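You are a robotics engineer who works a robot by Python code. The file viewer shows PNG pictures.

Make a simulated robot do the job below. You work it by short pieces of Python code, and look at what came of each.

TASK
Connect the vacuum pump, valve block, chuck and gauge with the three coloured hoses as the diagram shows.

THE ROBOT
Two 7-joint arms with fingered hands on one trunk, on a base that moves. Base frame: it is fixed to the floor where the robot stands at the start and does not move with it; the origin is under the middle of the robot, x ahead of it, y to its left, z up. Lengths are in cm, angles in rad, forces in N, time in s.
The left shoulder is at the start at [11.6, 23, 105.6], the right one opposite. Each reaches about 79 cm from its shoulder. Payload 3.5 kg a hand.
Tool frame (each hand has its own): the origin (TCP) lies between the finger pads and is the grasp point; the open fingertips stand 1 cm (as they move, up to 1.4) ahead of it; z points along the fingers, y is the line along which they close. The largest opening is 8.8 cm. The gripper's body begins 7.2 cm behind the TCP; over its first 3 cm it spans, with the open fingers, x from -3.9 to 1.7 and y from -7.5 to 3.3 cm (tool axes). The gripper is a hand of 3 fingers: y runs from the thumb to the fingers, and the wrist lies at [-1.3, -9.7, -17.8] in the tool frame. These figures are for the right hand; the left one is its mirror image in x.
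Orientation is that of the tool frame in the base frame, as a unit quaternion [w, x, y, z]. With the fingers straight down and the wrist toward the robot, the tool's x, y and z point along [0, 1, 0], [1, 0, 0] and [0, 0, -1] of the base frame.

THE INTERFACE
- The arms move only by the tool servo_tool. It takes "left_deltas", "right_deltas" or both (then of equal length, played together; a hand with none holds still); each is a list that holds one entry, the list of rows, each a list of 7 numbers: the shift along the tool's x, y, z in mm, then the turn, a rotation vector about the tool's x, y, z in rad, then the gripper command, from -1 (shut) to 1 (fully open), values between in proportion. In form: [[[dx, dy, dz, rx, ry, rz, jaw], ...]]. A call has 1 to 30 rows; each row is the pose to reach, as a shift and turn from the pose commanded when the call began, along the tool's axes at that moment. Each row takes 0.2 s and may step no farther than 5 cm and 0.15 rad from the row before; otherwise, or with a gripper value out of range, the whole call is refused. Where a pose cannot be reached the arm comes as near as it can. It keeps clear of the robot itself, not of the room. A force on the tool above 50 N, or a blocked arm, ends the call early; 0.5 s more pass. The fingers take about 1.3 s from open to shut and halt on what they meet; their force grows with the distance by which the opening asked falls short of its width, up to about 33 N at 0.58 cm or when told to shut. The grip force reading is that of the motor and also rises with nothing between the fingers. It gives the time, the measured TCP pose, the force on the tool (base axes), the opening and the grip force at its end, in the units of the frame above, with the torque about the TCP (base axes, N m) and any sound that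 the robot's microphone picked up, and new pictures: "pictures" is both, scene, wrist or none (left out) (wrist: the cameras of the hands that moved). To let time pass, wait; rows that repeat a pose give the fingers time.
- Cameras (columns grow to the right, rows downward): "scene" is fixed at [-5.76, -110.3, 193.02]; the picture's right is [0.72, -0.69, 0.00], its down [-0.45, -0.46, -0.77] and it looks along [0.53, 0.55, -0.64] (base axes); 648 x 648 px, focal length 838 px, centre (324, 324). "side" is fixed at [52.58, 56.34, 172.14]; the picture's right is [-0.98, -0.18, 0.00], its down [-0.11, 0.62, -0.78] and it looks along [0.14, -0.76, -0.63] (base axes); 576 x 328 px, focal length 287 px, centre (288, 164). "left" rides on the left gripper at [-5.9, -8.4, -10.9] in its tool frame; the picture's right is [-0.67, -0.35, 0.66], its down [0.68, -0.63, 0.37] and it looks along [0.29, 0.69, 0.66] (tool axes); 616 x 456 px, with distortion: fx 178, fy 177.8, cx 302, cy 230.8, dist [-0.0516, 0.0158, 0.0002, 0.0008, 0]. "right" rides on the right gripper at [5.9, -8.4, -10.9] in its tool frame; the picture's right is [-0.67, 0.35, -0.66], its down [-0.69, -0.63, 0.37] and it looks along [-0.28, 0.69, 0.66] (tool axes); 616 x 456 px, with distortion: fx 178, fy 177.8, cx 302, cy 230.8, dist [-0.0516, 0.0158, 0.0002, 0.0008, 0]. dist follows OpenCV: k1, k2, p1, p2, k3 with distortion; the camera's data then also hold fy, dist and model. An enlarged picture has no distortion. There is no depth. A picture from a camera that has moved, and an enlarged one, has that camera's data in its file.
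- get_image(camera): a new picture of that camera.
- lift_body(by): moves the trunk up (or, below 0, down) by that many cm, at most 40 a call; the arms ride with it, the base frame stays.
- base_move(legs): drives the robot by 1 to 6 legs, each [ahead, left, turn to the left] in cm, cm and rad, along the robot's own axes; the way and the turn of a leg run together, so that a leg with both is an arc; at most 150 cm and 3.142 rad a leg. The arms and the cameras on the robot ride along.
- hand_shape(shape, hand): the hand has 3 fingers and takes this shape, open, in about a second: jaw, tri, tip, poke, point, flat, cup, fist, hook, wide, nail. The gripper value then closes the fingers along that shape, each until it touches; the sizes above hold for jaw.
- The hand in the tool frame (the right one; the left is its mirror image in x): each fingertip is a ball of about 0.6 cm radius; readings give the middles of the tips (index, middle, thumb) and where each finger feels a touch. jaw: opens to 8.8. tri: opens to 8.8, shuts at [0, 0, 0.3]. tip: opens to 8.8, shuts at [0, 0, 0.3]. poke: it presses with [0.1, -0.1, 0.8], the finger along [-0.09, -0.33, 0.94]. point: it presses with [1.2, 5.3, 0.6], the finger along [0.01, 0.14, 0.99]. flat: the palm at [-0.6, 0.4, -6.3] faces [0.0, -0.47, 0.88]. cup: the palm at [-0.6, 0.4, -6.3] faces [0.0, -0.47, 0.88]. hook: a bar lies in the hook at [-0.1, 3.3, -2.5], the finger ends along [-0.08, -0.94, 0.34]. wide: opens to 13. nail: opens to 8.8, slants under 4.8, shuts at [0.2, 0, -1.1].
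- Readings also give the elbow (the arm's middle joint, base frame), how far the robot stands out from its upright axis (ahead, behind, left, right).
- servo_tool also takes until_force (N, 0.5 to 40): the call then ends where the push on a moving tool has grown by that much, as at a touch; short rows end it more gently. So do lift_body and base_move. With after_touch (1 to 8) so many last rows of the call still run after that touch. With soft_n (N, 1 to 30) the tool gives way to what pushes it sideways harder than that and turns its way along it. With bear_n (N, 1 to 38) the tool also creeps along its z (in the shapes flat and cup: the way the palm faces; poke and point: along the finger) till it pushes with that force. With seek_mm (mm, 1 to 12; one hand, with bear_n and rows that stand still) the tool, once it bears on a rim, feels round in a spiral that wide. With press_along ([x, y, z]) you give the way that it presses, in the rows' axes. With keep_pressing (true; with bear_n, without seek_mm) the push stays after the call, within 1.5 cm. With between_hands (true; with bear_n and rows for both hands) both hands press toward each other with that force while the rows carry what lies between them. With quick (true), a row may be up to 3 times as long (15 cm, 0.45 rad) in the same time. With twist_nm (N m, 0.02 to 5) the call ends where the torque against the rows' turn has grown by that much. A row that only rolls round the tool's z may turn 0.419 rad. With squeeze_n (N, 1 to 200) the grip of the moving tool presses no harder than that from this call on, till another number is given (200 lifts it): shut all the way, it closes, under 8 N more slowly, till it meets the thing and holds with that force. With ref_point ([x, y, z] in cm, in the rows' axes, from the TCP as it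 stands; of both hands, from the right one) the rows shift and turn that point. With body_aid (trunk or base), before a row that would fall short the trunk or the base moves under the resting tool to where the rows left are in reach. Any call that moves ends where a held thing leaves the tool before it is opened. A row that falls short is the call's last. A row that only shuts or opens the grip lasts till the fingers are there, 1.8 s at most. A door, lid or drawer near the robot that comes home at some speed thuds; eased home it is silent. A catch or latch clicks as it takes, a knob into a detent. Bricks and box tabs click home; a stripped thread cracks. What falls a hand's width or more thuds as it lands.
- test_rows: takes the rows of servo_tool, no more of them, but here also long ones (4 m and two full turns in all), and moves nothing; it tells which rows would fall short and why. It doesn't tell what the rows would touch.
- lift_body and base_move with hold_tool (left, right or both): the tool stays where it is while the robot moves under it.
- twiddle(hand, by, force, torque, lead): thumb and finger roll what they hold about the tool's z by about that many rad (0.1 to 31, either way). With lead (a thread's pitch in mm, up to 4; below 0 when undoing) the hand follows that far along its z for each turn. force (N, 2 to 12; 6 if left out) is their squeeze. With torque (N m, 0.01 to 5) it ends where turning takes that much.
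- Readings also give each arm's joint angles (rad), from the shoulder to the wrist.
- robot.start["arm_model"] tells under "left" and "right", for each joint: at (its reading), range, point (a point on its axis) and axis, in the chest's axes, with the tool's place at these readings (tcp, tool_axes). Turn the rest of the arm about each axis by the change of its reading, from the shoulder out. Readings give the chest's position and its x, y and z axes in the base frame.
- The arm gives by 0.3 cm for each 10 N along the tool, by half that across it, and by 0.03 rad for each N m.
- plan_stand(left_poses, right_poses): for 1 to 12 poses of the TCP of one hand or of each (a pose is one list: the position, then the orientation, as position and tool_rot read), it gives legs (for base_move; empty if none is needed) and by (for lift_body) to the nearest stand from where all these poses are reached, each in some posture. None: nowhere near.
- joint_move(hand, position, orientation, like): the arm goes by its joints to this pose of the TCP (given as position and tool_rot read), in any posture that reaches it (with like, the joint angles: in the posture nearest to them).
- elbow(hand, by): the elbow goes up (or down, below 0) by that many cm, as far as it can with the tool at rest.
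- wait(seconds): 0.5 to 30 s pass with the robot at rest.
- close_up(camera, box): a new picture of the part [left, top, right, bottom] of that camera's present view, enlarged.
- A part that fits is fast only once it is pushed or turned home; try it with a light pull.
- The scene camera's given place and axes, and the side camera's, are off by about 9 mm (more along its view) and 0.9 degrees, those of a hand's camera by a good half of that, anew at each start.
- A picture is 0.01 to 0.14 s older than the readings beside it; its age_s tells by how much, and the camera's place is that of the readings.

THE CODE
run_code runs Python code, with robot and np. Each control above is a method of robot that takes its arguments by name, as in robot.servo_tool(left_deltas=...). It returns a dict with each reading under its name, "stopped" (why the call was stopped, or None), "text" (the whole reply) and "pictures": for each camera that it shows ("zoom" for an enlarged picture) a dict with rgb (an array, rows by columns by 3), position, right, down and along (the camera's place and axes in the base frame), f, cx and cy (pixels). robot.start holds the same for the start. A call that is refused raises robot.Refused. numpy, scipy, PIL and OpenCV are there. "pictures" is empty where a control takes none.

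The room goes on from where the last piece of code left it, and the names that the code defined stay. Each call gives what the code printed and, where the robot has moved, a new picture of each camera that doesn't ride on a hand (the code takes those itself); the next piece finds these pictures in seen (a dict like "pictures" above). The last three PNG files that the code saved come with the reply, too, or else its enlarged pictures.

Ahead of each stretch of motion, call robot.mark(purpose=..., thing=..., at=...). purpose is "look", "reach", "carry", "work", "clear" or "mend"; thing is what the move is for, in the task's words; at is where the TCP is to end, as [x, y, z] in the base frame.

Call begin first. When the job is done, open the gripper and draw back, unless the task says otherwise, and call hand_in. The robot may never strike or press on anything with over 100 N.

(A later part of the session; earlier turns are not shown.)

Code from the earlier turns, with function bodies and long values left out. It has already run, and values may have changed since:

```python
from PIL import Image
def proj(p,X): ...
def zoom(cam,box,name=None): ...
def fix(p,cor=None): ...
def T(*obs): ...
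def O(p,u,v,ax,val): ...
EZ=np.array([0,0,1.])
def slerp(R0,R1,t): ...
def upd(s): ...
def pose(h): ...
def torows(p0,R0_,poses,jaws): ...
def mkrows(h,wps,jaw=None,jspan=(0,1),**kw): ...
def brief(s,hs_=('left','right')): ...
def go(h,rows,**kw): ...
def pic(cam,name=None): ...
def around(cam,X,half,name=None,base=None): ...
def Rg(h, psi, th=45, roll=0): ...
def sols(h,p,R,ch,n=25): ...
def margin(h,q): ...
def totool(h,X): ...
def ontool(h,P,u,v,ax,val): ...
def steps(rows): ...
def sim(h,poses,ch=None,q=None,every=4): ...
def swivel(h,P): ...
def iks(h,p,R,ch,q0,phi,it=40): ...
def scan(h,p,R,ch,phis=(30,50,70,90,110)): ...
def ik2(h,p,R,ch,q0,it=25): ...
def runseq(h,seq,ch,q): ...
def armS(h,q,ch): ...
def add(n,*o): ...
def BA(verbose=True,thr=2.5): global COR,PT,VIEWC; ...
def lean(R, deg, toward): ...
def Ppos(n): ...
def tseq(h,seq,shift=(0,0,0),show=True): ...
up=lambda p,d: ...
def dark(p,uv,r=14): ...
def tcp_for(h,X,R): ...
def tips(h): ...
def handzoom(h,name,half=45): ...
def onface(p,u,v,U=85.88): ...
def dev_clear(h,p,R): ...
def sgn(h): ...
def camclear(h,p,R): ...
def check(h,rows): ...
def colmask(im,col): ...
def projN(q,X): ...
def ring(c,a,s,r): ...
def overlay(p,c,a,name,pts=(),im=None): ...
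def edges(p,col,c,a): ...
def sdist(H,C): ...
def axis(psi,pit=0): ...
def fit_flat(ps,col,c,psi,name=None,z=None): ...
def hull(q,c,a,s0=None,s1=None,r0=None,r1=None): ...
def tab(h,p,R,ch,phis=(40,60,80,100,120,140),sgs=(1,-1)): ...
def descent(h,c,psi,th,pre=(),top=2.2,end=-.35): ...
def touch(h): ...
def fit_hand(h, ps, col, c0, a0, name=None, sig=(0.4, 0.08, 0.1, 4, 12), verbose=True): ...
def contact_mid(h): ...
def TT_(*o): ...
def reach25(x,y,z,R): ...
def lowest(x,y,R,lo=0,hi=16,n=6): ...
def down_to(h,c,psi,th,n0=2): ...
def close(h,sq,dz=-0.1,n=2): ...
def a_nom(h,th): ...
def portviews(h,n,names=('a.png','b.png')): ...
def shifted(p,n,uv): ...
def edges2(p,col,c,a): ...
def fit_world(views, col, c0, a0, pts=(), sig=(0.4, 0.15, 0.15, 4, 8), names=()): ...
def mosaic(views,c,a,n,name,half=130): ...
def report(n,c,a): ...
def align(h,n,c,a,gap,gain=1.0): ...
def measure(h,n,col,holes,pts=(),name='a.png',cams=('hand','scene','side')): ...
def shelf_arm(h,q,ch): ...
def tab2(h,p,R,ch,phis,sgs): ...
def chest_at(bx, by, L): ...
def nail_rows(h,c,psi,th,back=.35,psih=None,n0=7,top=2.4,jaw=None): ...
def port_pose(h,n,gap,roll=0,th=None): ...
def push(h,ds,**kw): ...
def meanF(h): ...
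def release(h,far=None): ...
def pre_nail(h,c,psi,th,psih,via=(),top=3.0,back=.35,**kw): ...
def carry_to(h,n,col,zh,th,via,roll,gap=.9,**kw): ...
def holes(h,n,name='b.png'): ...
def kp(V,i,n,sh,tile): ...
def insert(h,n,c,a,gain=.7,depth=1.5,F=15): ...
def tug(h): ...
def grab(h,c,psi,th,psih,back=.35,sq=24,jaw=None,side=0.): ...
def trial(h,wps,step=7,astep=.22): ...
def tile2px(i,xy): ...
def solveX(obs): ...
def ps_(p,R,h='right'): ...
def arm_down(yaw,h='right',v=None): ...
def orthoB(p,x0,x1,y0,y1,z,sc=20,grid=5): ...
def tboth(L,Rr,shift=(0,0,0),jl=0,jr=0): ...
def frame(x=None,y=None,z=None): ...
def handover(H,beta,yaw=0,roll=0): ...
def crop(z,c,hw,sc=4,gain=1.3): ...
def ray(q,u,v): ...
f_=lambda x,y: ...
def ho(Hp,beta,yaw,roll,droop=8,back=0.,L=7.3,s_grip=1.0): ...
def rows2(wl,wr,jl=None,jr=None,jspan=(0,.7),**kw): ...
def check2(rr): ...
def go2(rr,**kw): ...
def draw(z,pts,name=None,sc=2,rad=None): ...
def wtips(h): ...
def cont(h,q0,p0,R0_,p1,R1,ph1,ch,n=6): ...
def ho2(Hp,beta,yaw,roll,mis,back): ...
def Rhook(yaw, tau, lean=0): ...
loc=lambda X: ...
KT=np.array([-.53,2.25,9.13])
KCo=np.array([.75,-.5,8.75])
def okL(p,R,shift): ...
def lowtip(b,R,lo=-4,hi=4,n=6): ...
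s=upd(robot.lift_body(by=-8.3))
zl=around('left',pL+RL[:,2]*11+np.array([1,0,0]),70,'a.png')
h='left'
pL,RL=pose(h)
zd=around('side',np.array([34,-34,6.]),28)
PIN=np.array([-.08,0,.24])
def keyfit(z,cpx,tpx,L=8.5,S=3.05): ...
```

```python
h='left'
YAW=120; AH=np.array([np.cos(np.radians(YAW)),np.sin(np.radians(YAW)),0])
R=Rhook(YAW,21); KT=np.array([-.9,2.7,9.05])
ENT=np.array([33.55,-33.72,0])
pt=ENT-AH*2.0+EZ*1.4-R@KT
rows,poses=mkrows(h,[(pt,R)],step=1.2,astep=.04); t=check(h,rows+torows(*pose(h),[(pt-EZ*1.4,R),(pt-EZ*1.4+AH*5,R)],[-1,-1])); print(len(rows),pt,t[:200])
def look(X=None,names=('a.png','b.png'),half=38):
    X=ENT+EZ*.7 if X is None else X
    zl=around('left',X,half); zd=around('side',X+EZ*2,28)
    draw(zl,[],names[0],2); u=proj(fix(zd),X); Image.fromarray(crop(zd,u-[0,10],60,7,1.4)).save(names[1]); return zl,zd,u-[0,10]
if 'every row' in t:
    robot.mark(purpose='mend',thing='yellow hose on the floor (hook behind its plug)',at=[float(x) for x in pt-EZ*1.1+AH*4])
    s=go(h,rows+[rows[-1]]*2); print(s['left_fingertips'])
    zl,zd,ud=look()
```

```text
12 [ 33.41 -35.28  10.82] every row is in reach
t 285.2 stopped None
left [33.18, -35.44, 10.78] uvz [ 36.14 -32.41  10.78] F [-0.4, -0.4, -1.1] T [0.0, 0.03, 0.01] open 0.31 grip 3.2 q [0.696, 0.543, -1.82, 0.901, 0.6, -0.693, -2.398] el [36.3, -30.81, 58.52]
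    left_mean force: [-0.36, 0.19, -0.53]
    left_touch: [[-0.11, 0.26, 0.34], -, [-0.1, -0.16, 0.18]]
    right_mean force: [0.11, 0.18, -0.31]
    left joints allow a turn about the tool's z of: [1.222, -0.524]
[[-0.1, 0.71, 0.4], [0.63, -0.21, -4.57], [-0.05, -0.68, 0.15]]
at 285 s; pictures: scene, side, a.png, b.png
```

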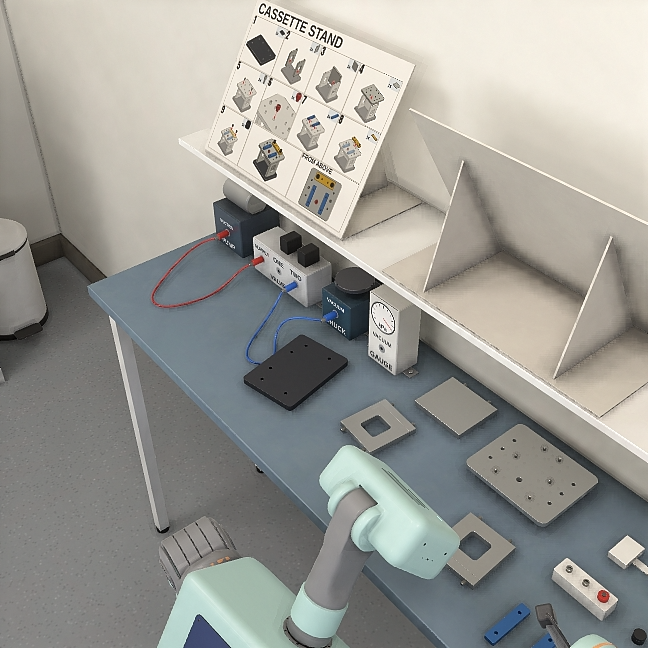

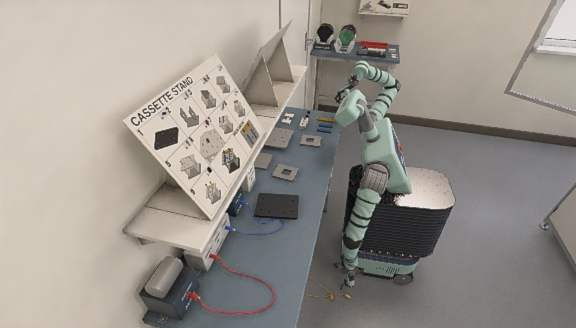

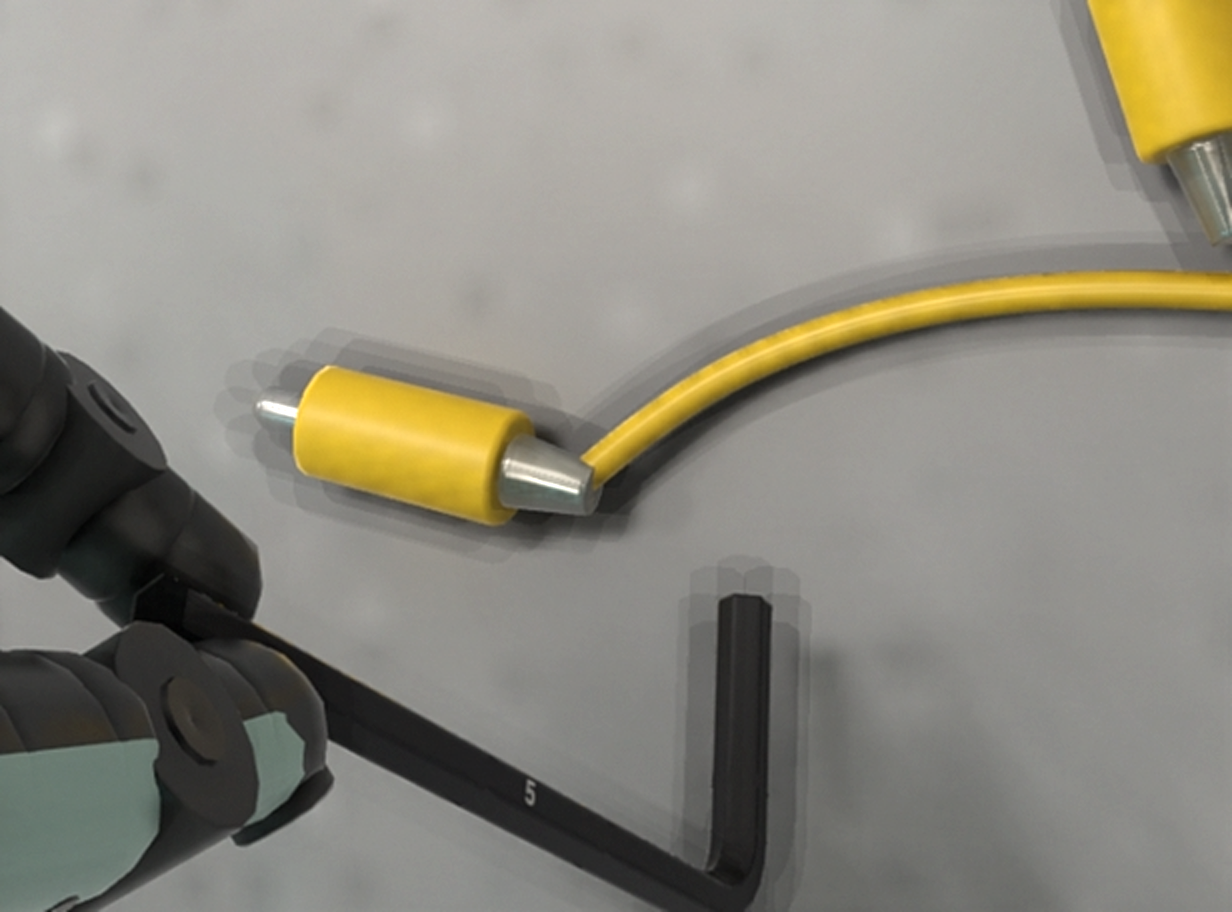

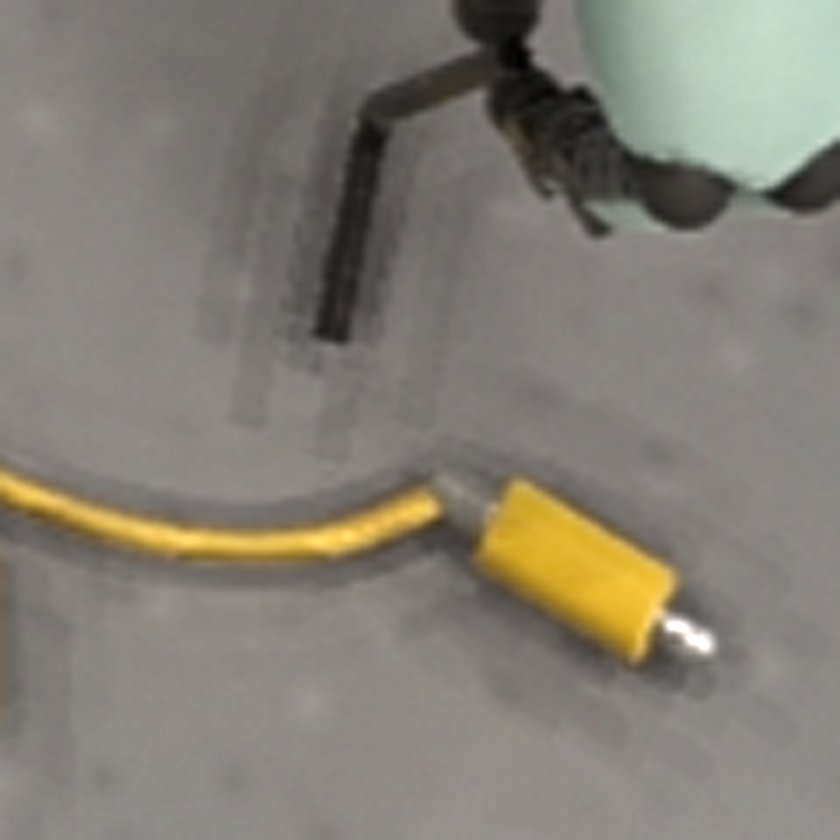

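```python
def sp(xy,ud): return ud+(np.array(xy,float)-420)/7
def rel(zl,zd,ud,ref,pts):
    # ref: (left px 2x, side crop px, height); returns points with the side camera shifted onto the reference
    Xr=O(zl,ref[0][0]/2,ref[0][1]/2,2,ref[2]); dsh=proj(fix(zd),Xr)-sp(ref[1],ud); out=[Xr]
    for a_,b_ in pts:
        X,res=T((zl,a_[0]/2,a_[1]/2),(zd,*(sp(b_,ud)+dsh))); out.append(X); print(X.round(2),res.round(2))
    print('ref',Xr.round(2),dsh.round(1)); return out
Xr,Tp,C,Pn,Hq=rel(zl,zd,ud,((591,487),(437,487),.7),[((745,600),(331,340)),((735,890),(372,112)),((262,408),(710,642)),((660,412),(390,522))])
pL,RL=pose('left'); print(RL.T@(Tp-pL),RL.T@(C-pL),np.linalg.norm(Tp-C),(Tp-C)/np.linalg.norm(Tp-C))
```

```text
[ 34.87 -35.48   1.51] [0. 0.]
[ 34.6  -38.25   3.14] [0.05 0.05]
[ 29.16 -32.22   0.85] [0.02 0.02]
[ 33.94 -33.27   0.59] [0.14 0.14]
ref [ 33.15 -33.93   0.7 ] [ 1.5 -0.9]
[-1.42  2.49  8.98] [ 0.19 -0.21  8.26] 3.223584357757586 [ 0.08  0.86 -0.51]
at 285 s; pictures: none, as the robot has not moved
```

```python
h='left'; AS=np.array([AH[1],-AH[0],0])  # along the hose, away from the plug
def nudge(d,n=5,hold=2,R1=None,**kw):
    p,R=pose('left'); ts=(1-np.cos(np.linspace(0,np.pi,n+1)[1:]))/2; poses=[(p+np.array(d)*t,R if R1 is None else slerp(R,R1,t)) for t in ts]; poses+=[poses[-1]]*hold
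    s=go('left',torows(p,R,poses,[-1.]*len(poses)),**kw); print('moved',(pose('left')[0]-p).round(2),s['left_fingertips']); return s
def keyview(name='c.png'):
    z=zoom('left',KBOX); draw(z,[],name,2); return z
uk=proj(fix(pic('left')),(Tp+C)/2+EZ*1); KBOX=[uk[0]-51,uk[1]-38,uk[0]+51,uk[1]+38]; print(KBOX)
k0=zoom('left',KBOX)
s=nudge(AH*.7-AS*.25-EZ*1.1)
k1=zoom('left',KBOX); Image.fromarray(np.hstack([draw(k0,[],None,1),draw(k1,[],None,1)])).save('c.png')
zl,zd,ud=look()
```

```text
[np.float64(293.3380364470177), np.float64(234.82645038183335), np.float64(395.3380364470177), np.float64(310.82645038183335)]
t 286.7 stopped None
left [32.8, -34.73, 9.54] uvz [ 35.7  -31.74   9.54] F [-0.1, 0.7, 0.0] T [0.0, 0.0, -0.01] open 0.29 grip 3.1 q [0.675, 0.485, -1.834, 0.771, 0.611, -0.611, -2.447] el [35.32, -32.35, 58.09]
    left_mean force: [0.1, 0.36, -0.23]
    left_touch: [[-0.03, 0.36, 0.26], -, [-0.14, -0.2, 0.2]]
    right_mean force: [0.11, -0.04, 0.07]
    left joints allow a turn about the tool's z of: [0.873, -0.349]
moved [-0.38  0.71 -1.24] [[-0.1, 0.71, 0.4], [0.63, -0.21, -4.57], [-0.05, -0.68, 0.15]]
at 287 s; pictures: scene, side, c.png, a.png, b.png
```

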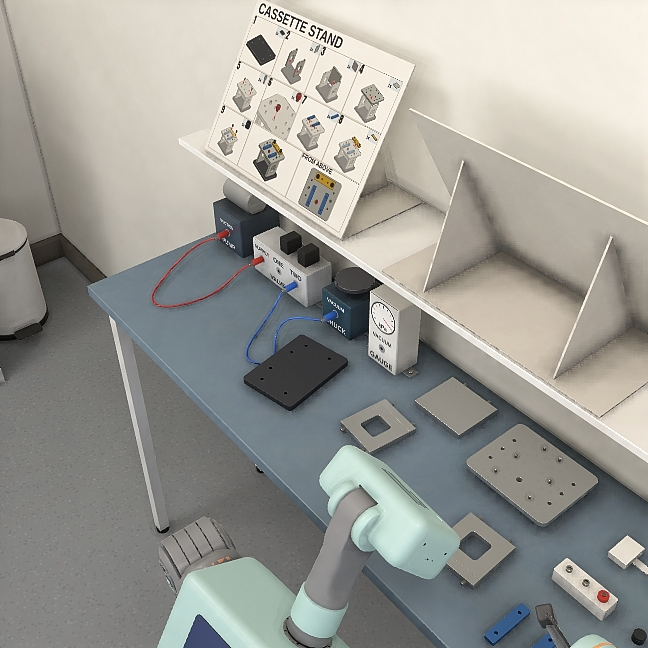

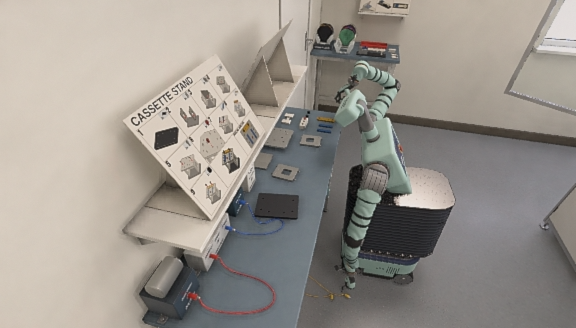

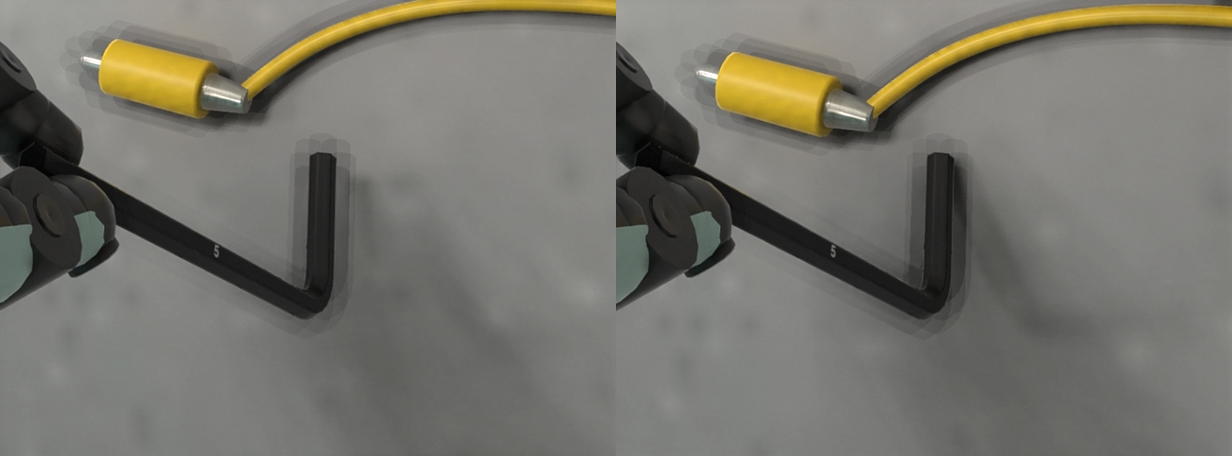

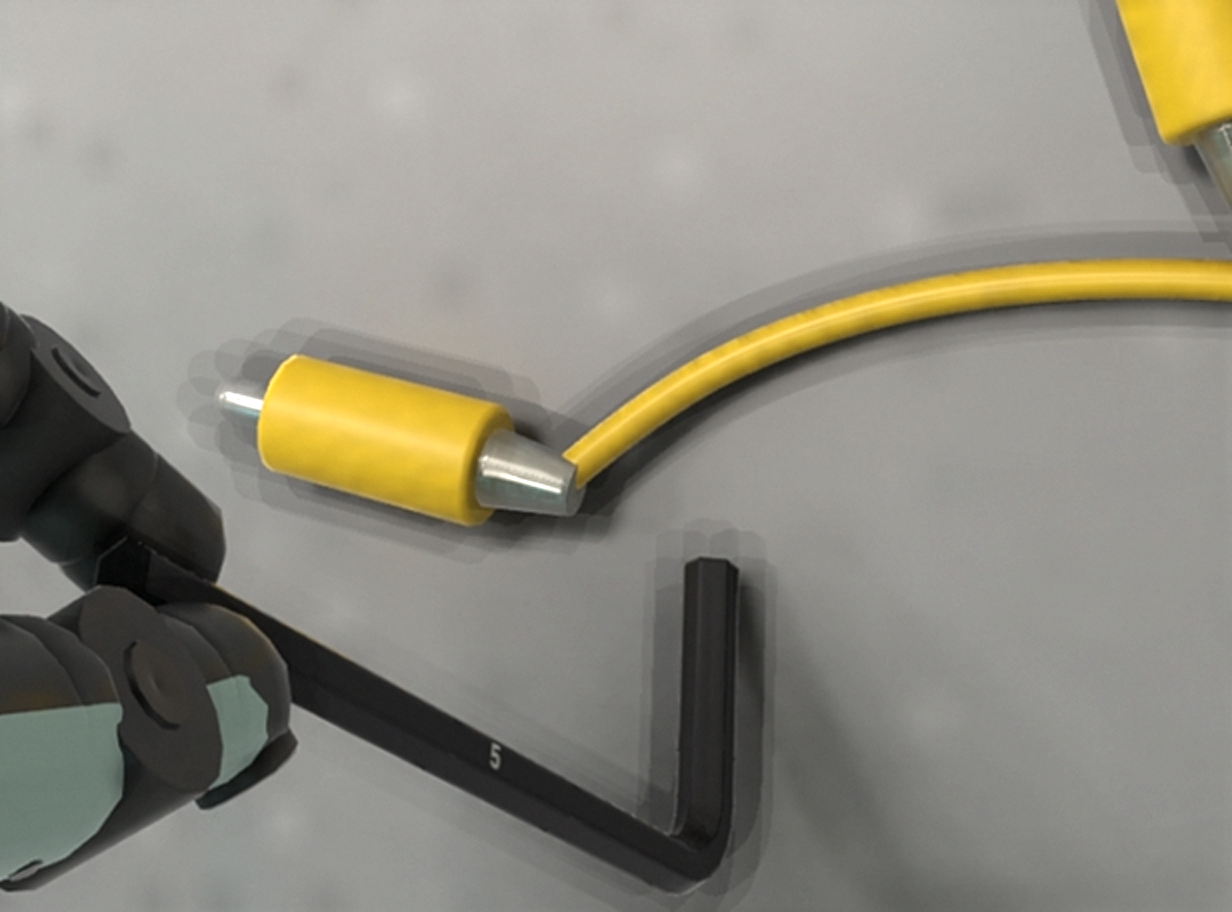

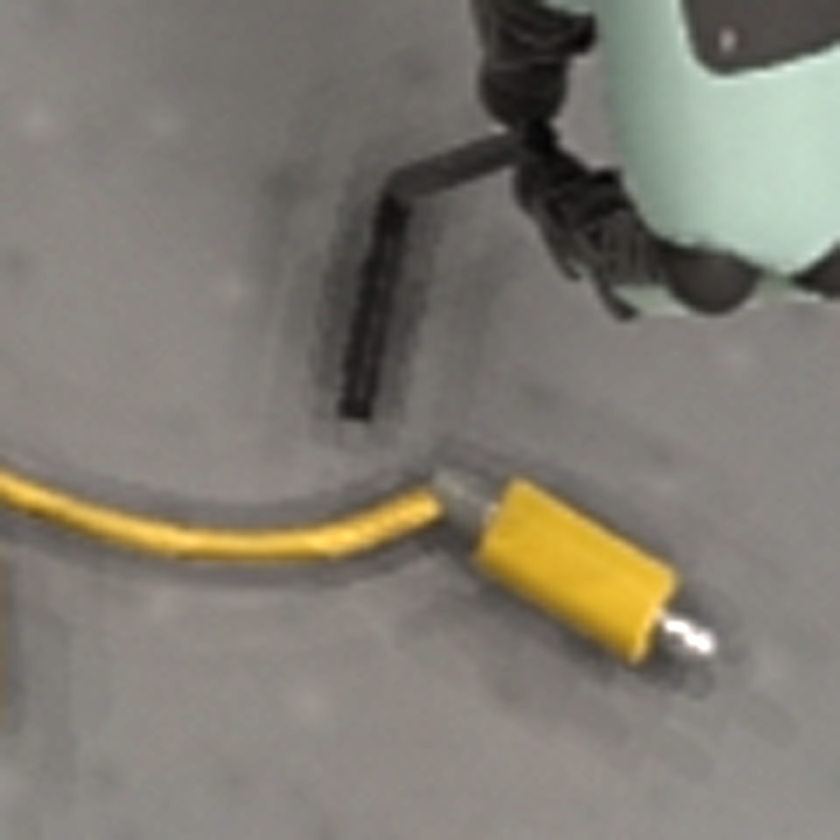

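```python
Xr,Tp,C=rel(zl,zd,ud,((571,486),(437,487),.7),[((712,565),(355,417)),((695,862),(396,192))])
s=nudge(-EZ*.25+AH*.15,n=3)
k0=k1; k1=zoom('left',KBOX); Image.fromarray(np.hstack([draw(k0,[],None,1),draw(k1,[],None,1)])).save('c.png')
zl,zd,ud=look()
```

```text
[ 34.2  -35.     0.28] [0.02 0.02]
[ 33.86 -37.83   1.76] [0.02 0.02]
ref [ 32.98 -33.93   0.7 ] [ 3.1 -0.5]
t 287.8 stopped None
left [32.63, -34.7, 9.39] uvz [ 35.53 -31.72   9.39] F [-0.8, -0.1, -0.3] T [-0.06, -0.01, 0.01] open 0.35 grip 3.0 q [0.668, 0.473, -1.838, 0.738, 0.613, -0.59, -2.459] el [35.15, -32.44, 57.75]
    left_mean force: [0.15, 0.57, 0.76]
    left_touch: [[-0.09, 0.31, 0.27], -, [-0.14, -0.19, 0.14]]
    right_mean force: [0.27, -0.22, 0.37]
    left joints allow a turn about the tool's z of: [0.873, -0.349]
moved [-0.17  0.03 -0.15] [[-0.16, 0.58, 0.28], [0.71, -0.3, -4.51], [-0.14, -0.76, 0.22]]
at 288 s; pictures: scene, side, c.png, a.png, b.png
```

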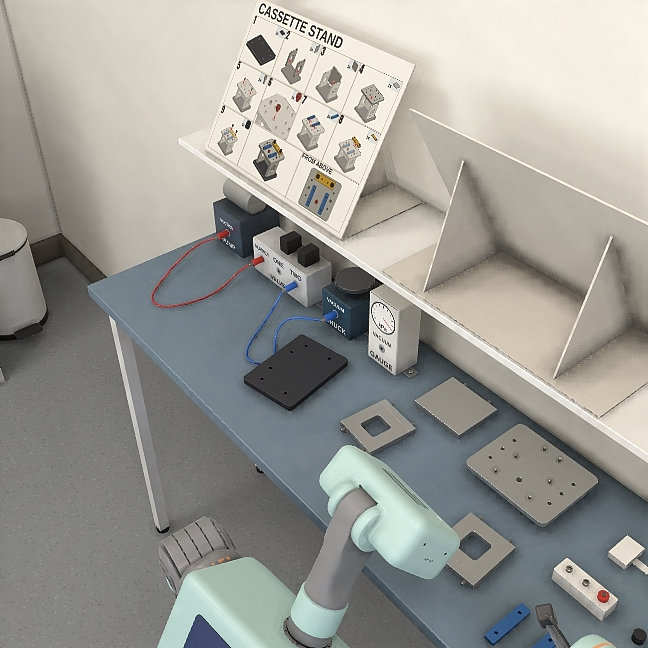

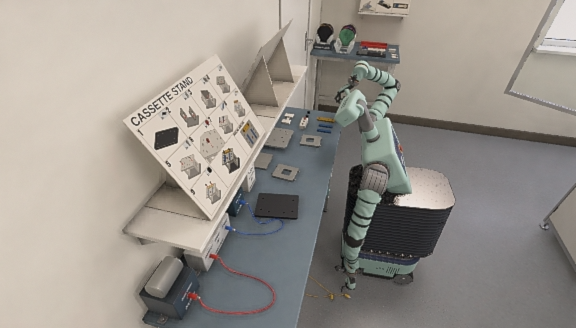

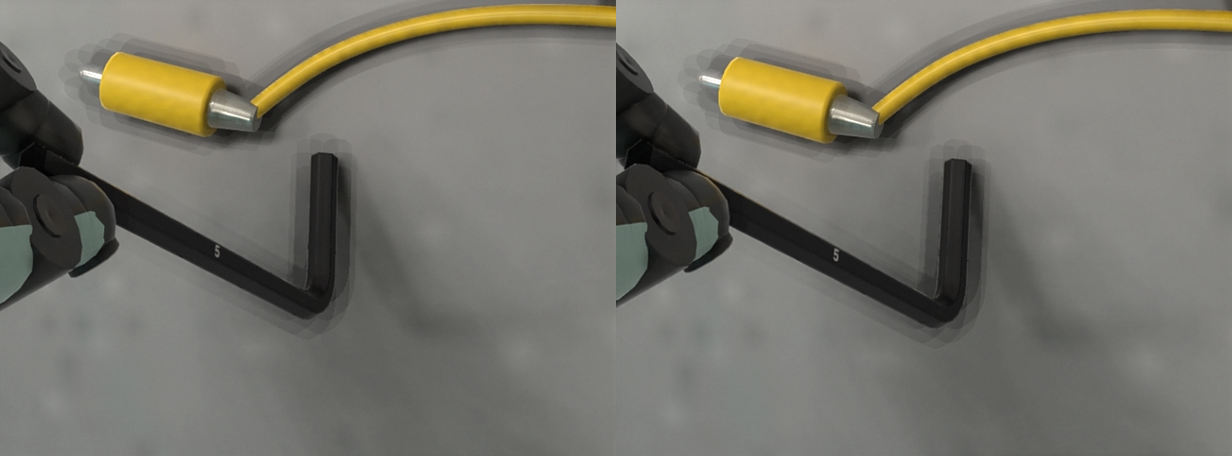

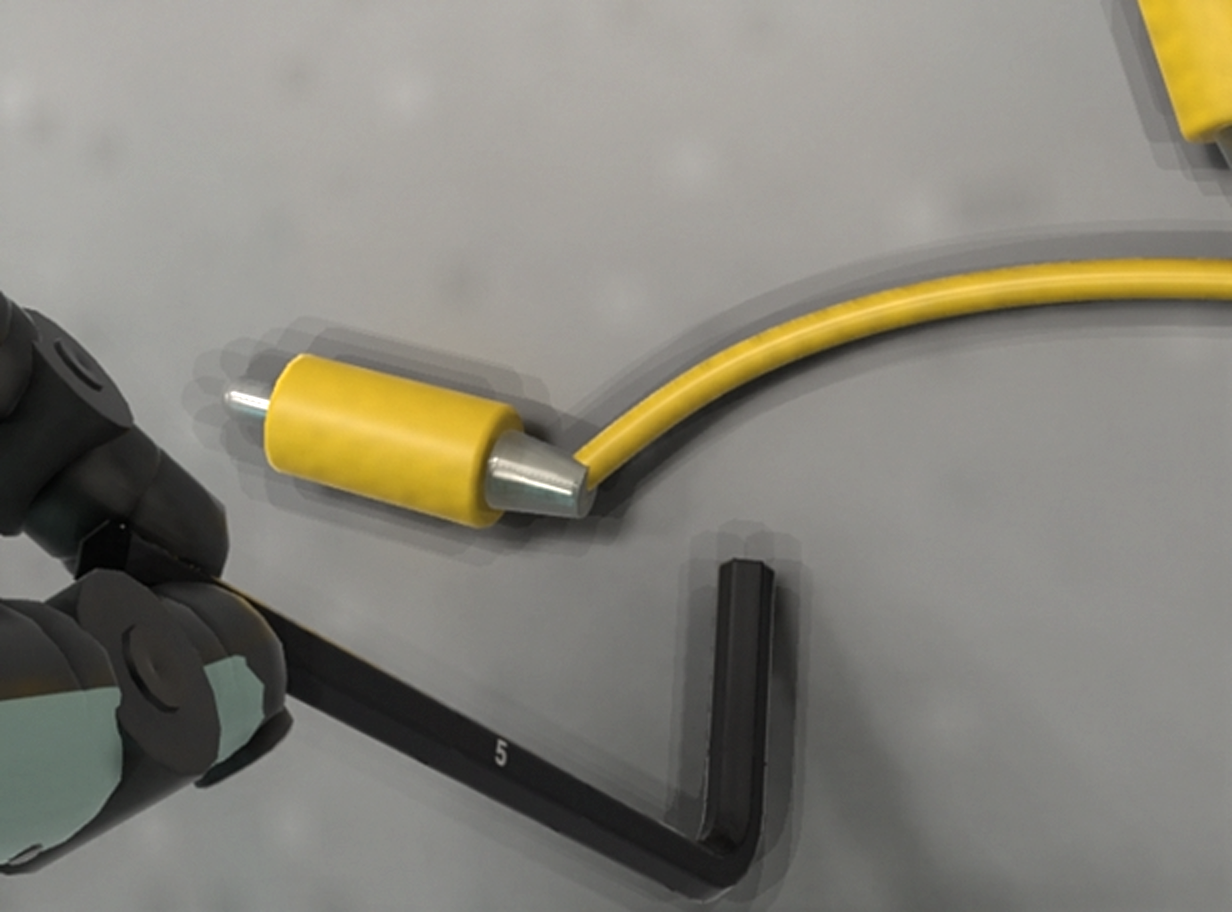

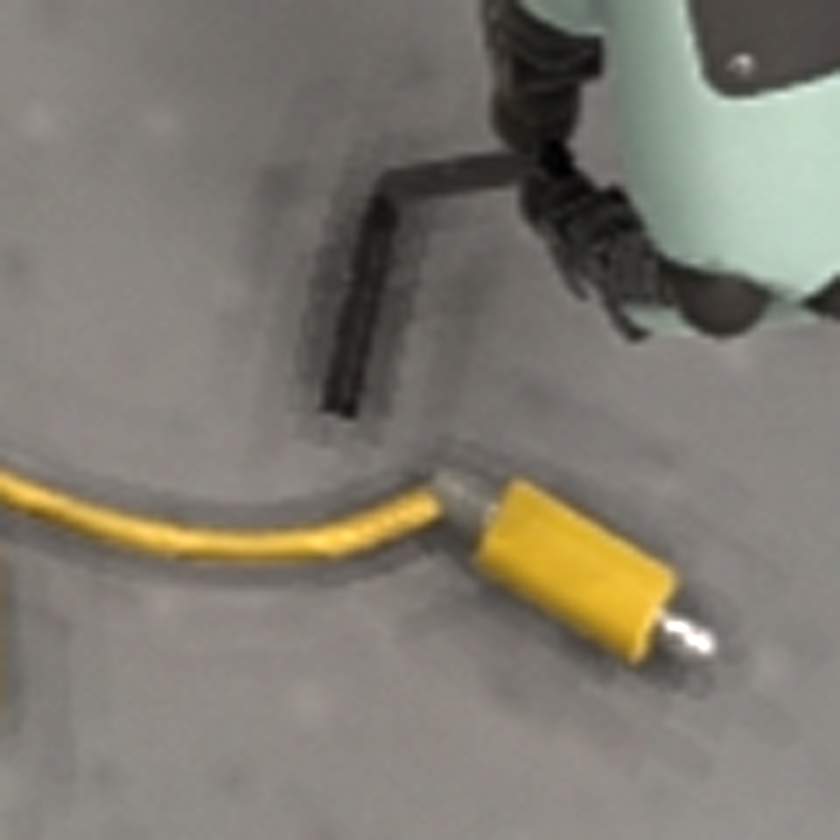

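```python
s=nudge(AH*2.3-AS*.3+EZ*.05,n=8)
zl,zd,ud=look()
```

```text
t 289.9 stopped None
left [31.23, -32.73, 9.35] uvz [ 33.96 -29.88   9.35] F [-0.2, -0.6, -0.2] T [0.0, -0.01, 0.01] open 0.35 grip 3.0 q [0.641, 0.494, -1.84, 0.724, 0.557, -0.546, -2.44] el [34.12, -31.86, 57.92]
    left_mean force: [-0.13, -0.04, -0.38]
    left_touch: [[-0.11, 0.39, 0.32], -, [-0.15, -0.16, 0.2]]
    right_mean force: [-0.07, -0.09, 0.03]
    left joints allow a turn about the tool's z of: [0.873, -0.349]
moved [-1.4   1.97 -0.04] [[-0.09, 0.66, 0.32], [0.71, -0.3, -4.51], [-0.14, -0.76, 0.22]]
at 290 s; pictures: scene, side, a.png, b.png
```

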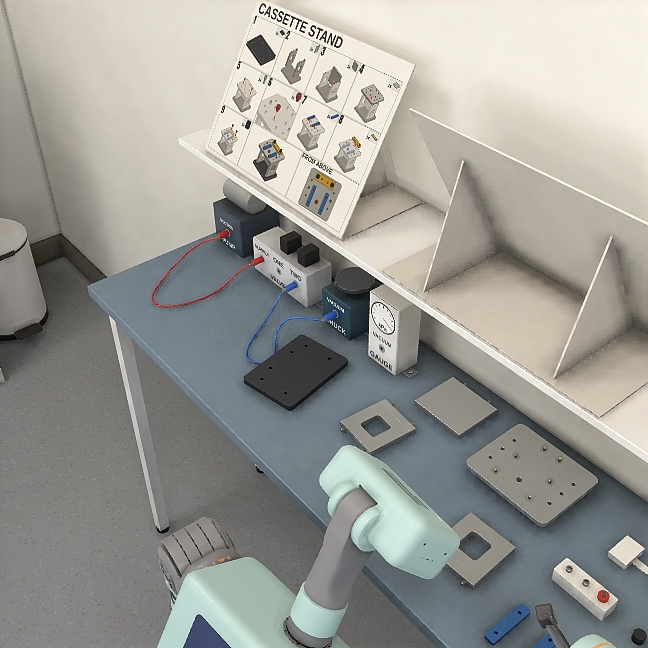

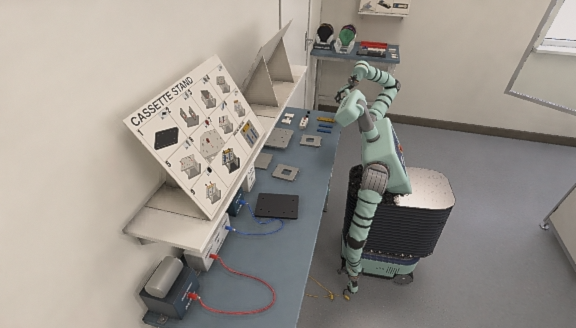

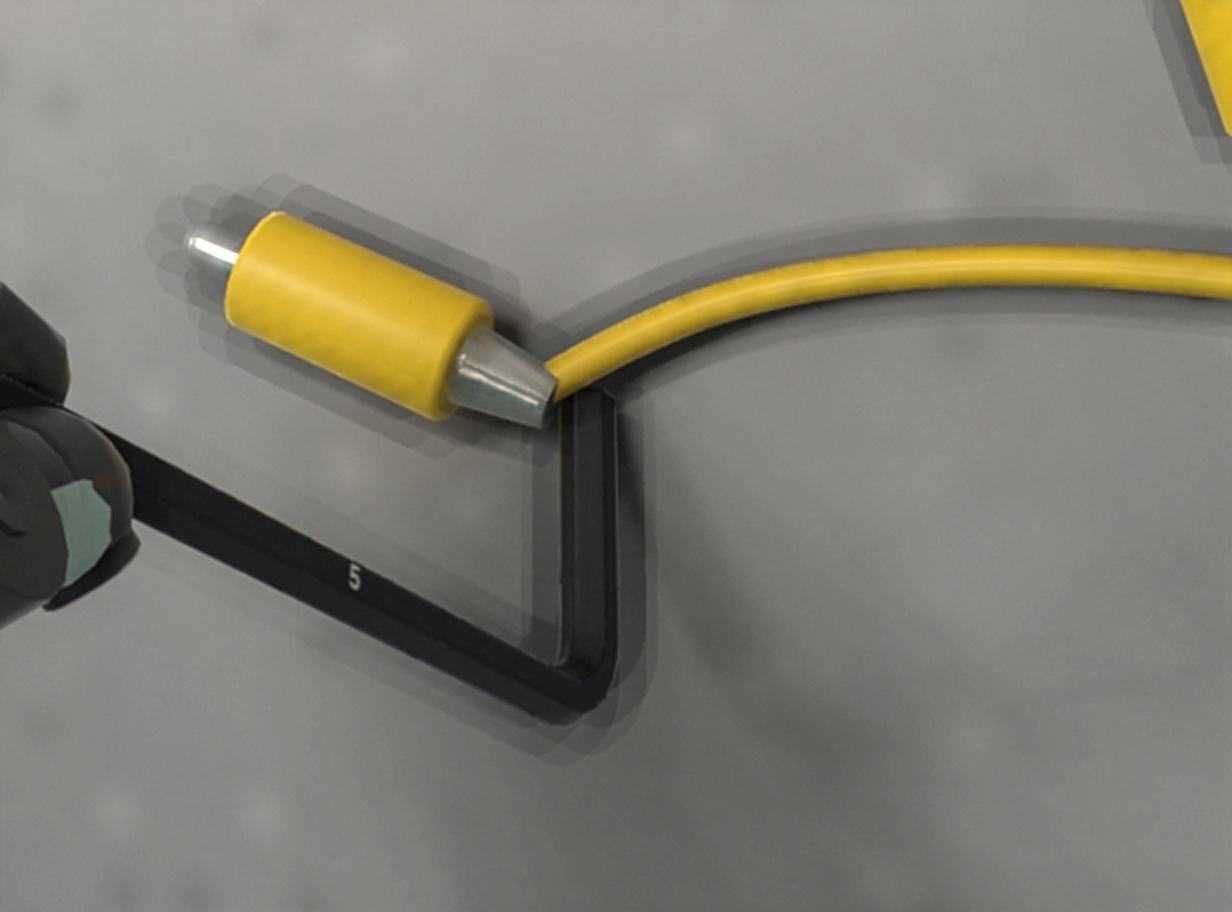

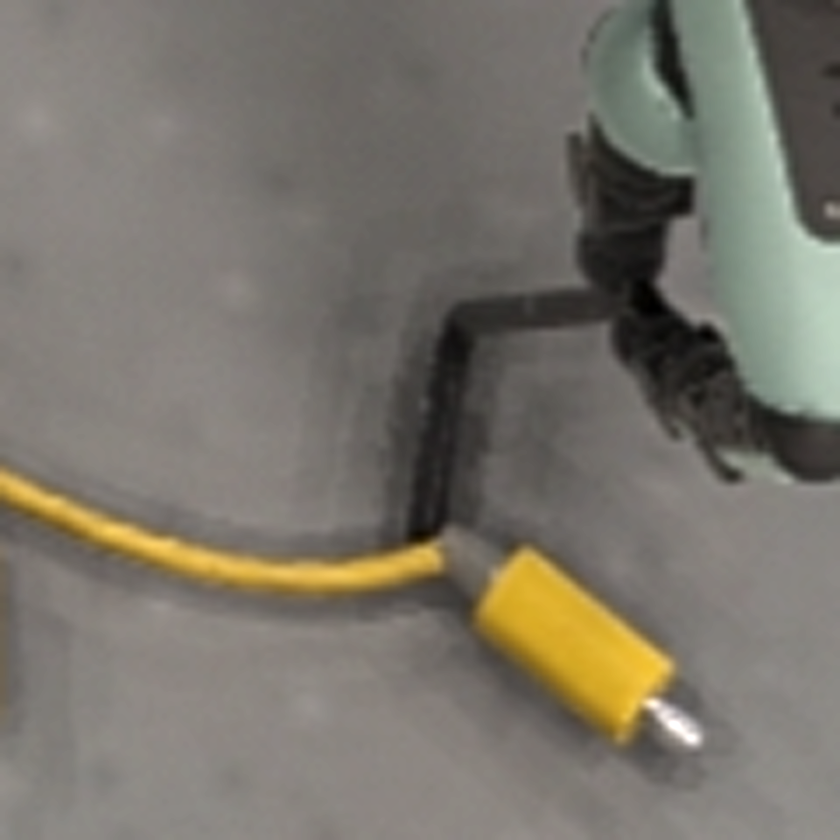

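```python
h='left'; pL,RL=pose(h)
Xr,Tp,C=rel(zl,zd,ud,((548,402),(447,540),.7),[((587,395),(428,548)),((575,695),(460,315))])
k0=k1; k1=zoom('left',KBOX); Image.fromarray(np.hstack([draw(k0,[],None,1),draw(k1,[],None,1)])).save('c.png')
tipxy=O(zl,587/2,397/2,2,.28); print('tip',tipxy,'offset AH,AS',(tipxy-pL)@AH,(tipxy-pL)@AS)
for tau in (12,9,6):
    R=Rhook(YAW,tau); p1=np.r_[(tipxy-AS*3.0+AH*.3)[:2],9.05]
    print(tau,check(h,torows(pL,RL,[((pL+p1)/2,slerp(RL,R,.5)),(p1,R),(p1+AH*2,R),(p1+AH*5,R),(p1+AH*8,R)],[-1]*5))[:200])
```

```text
[ 33.28 -33.13   0.34] [0.05 0.05]
[ 33.08 -35.88   2.09] [0.01 0.01]
ref [ 33.01 -33.13   0.7 ] [ 1.2 -0.7]
tip [ 33.31 -33.14   0.28] offset AH,AS -1.3914707027568818 1.598132913316691
12 every row is in reach
9 every row is in reach
6 every row is in reach
at 290 s; pictures: scene, side, c.png
```

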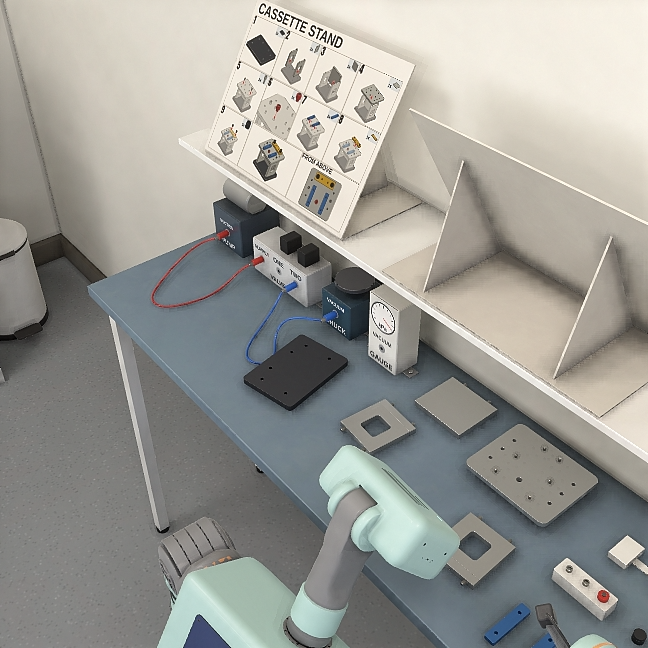

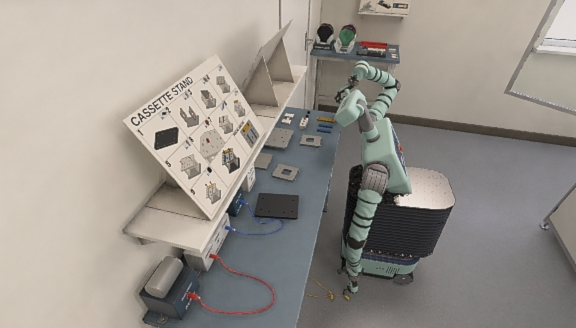

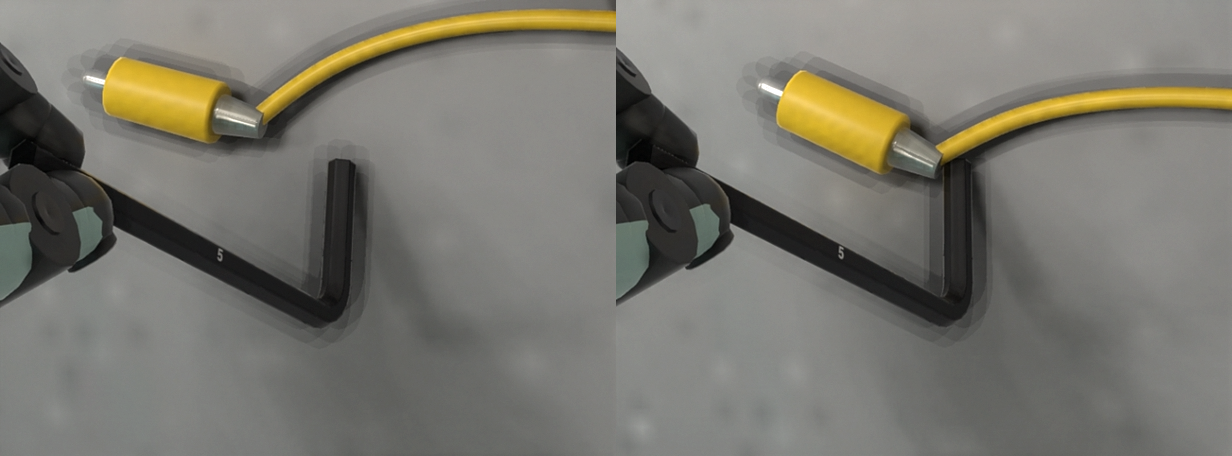

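```python
h='left'; pL,RL=pose(h); R1=Rhook(YAW,7)
p1=(tipxy-AS*3.0+AH*.2)
poses=[]
for t in (1-np.cos(np.linspace(0,np.pi,9)[1:]))/2:
    xy=pL[:2]+(p1[:2]-pL[:2])*t; r=np.linalg.norm(xy-tipxy[:2]); poses.append((np.r_[xy,.5+np.sqrt(9.1**2-r*r)],slerp(RL,R1,t)))
poses+=[poses[-1]]*2
s=go(h,torows(pL,RL,poses,[-1.]*len(poses))); print(s['left_fingertips'])
k0=k1; k1=zoom('left',KBOX); Image.fromarray(np.hstack([draw(k0,[],None,1),draw(k1,[],None,1)])).save('c.png')
zl,zd,ud=look()
```

```text
t 292.7 stopped None
left [30.76, -34.72, 9.26] uvz [ 33.67 -31.91   9.26] F [-0.2, -0.6, 1.0] T [0.02, 0.02, 0.01] open 0.21 grip 2.8 q [0.663, 0.318, -1.817, 0.555, 0.93, -0.841, -2.62] el [34.23, -37.42, 56.59]
    left_mean force: [0.15, -0.35, 0.36]
    left_touch: [[-0.08, 0.3, 0.29], -, [-0.06, -0.3, 0.3]]
    right_mean force: [-0.08, -0.09, -0.02]
    left joints allow a turn about the tool's z of: [0.0, -0.698]
[[-0.09, 0.66, 0.32], [0.71, -0.3, -4.51], [-0.14, -0.76, 0.22]]
at 293 s; pictures: scene, side, c.png, a.png, b.png
```

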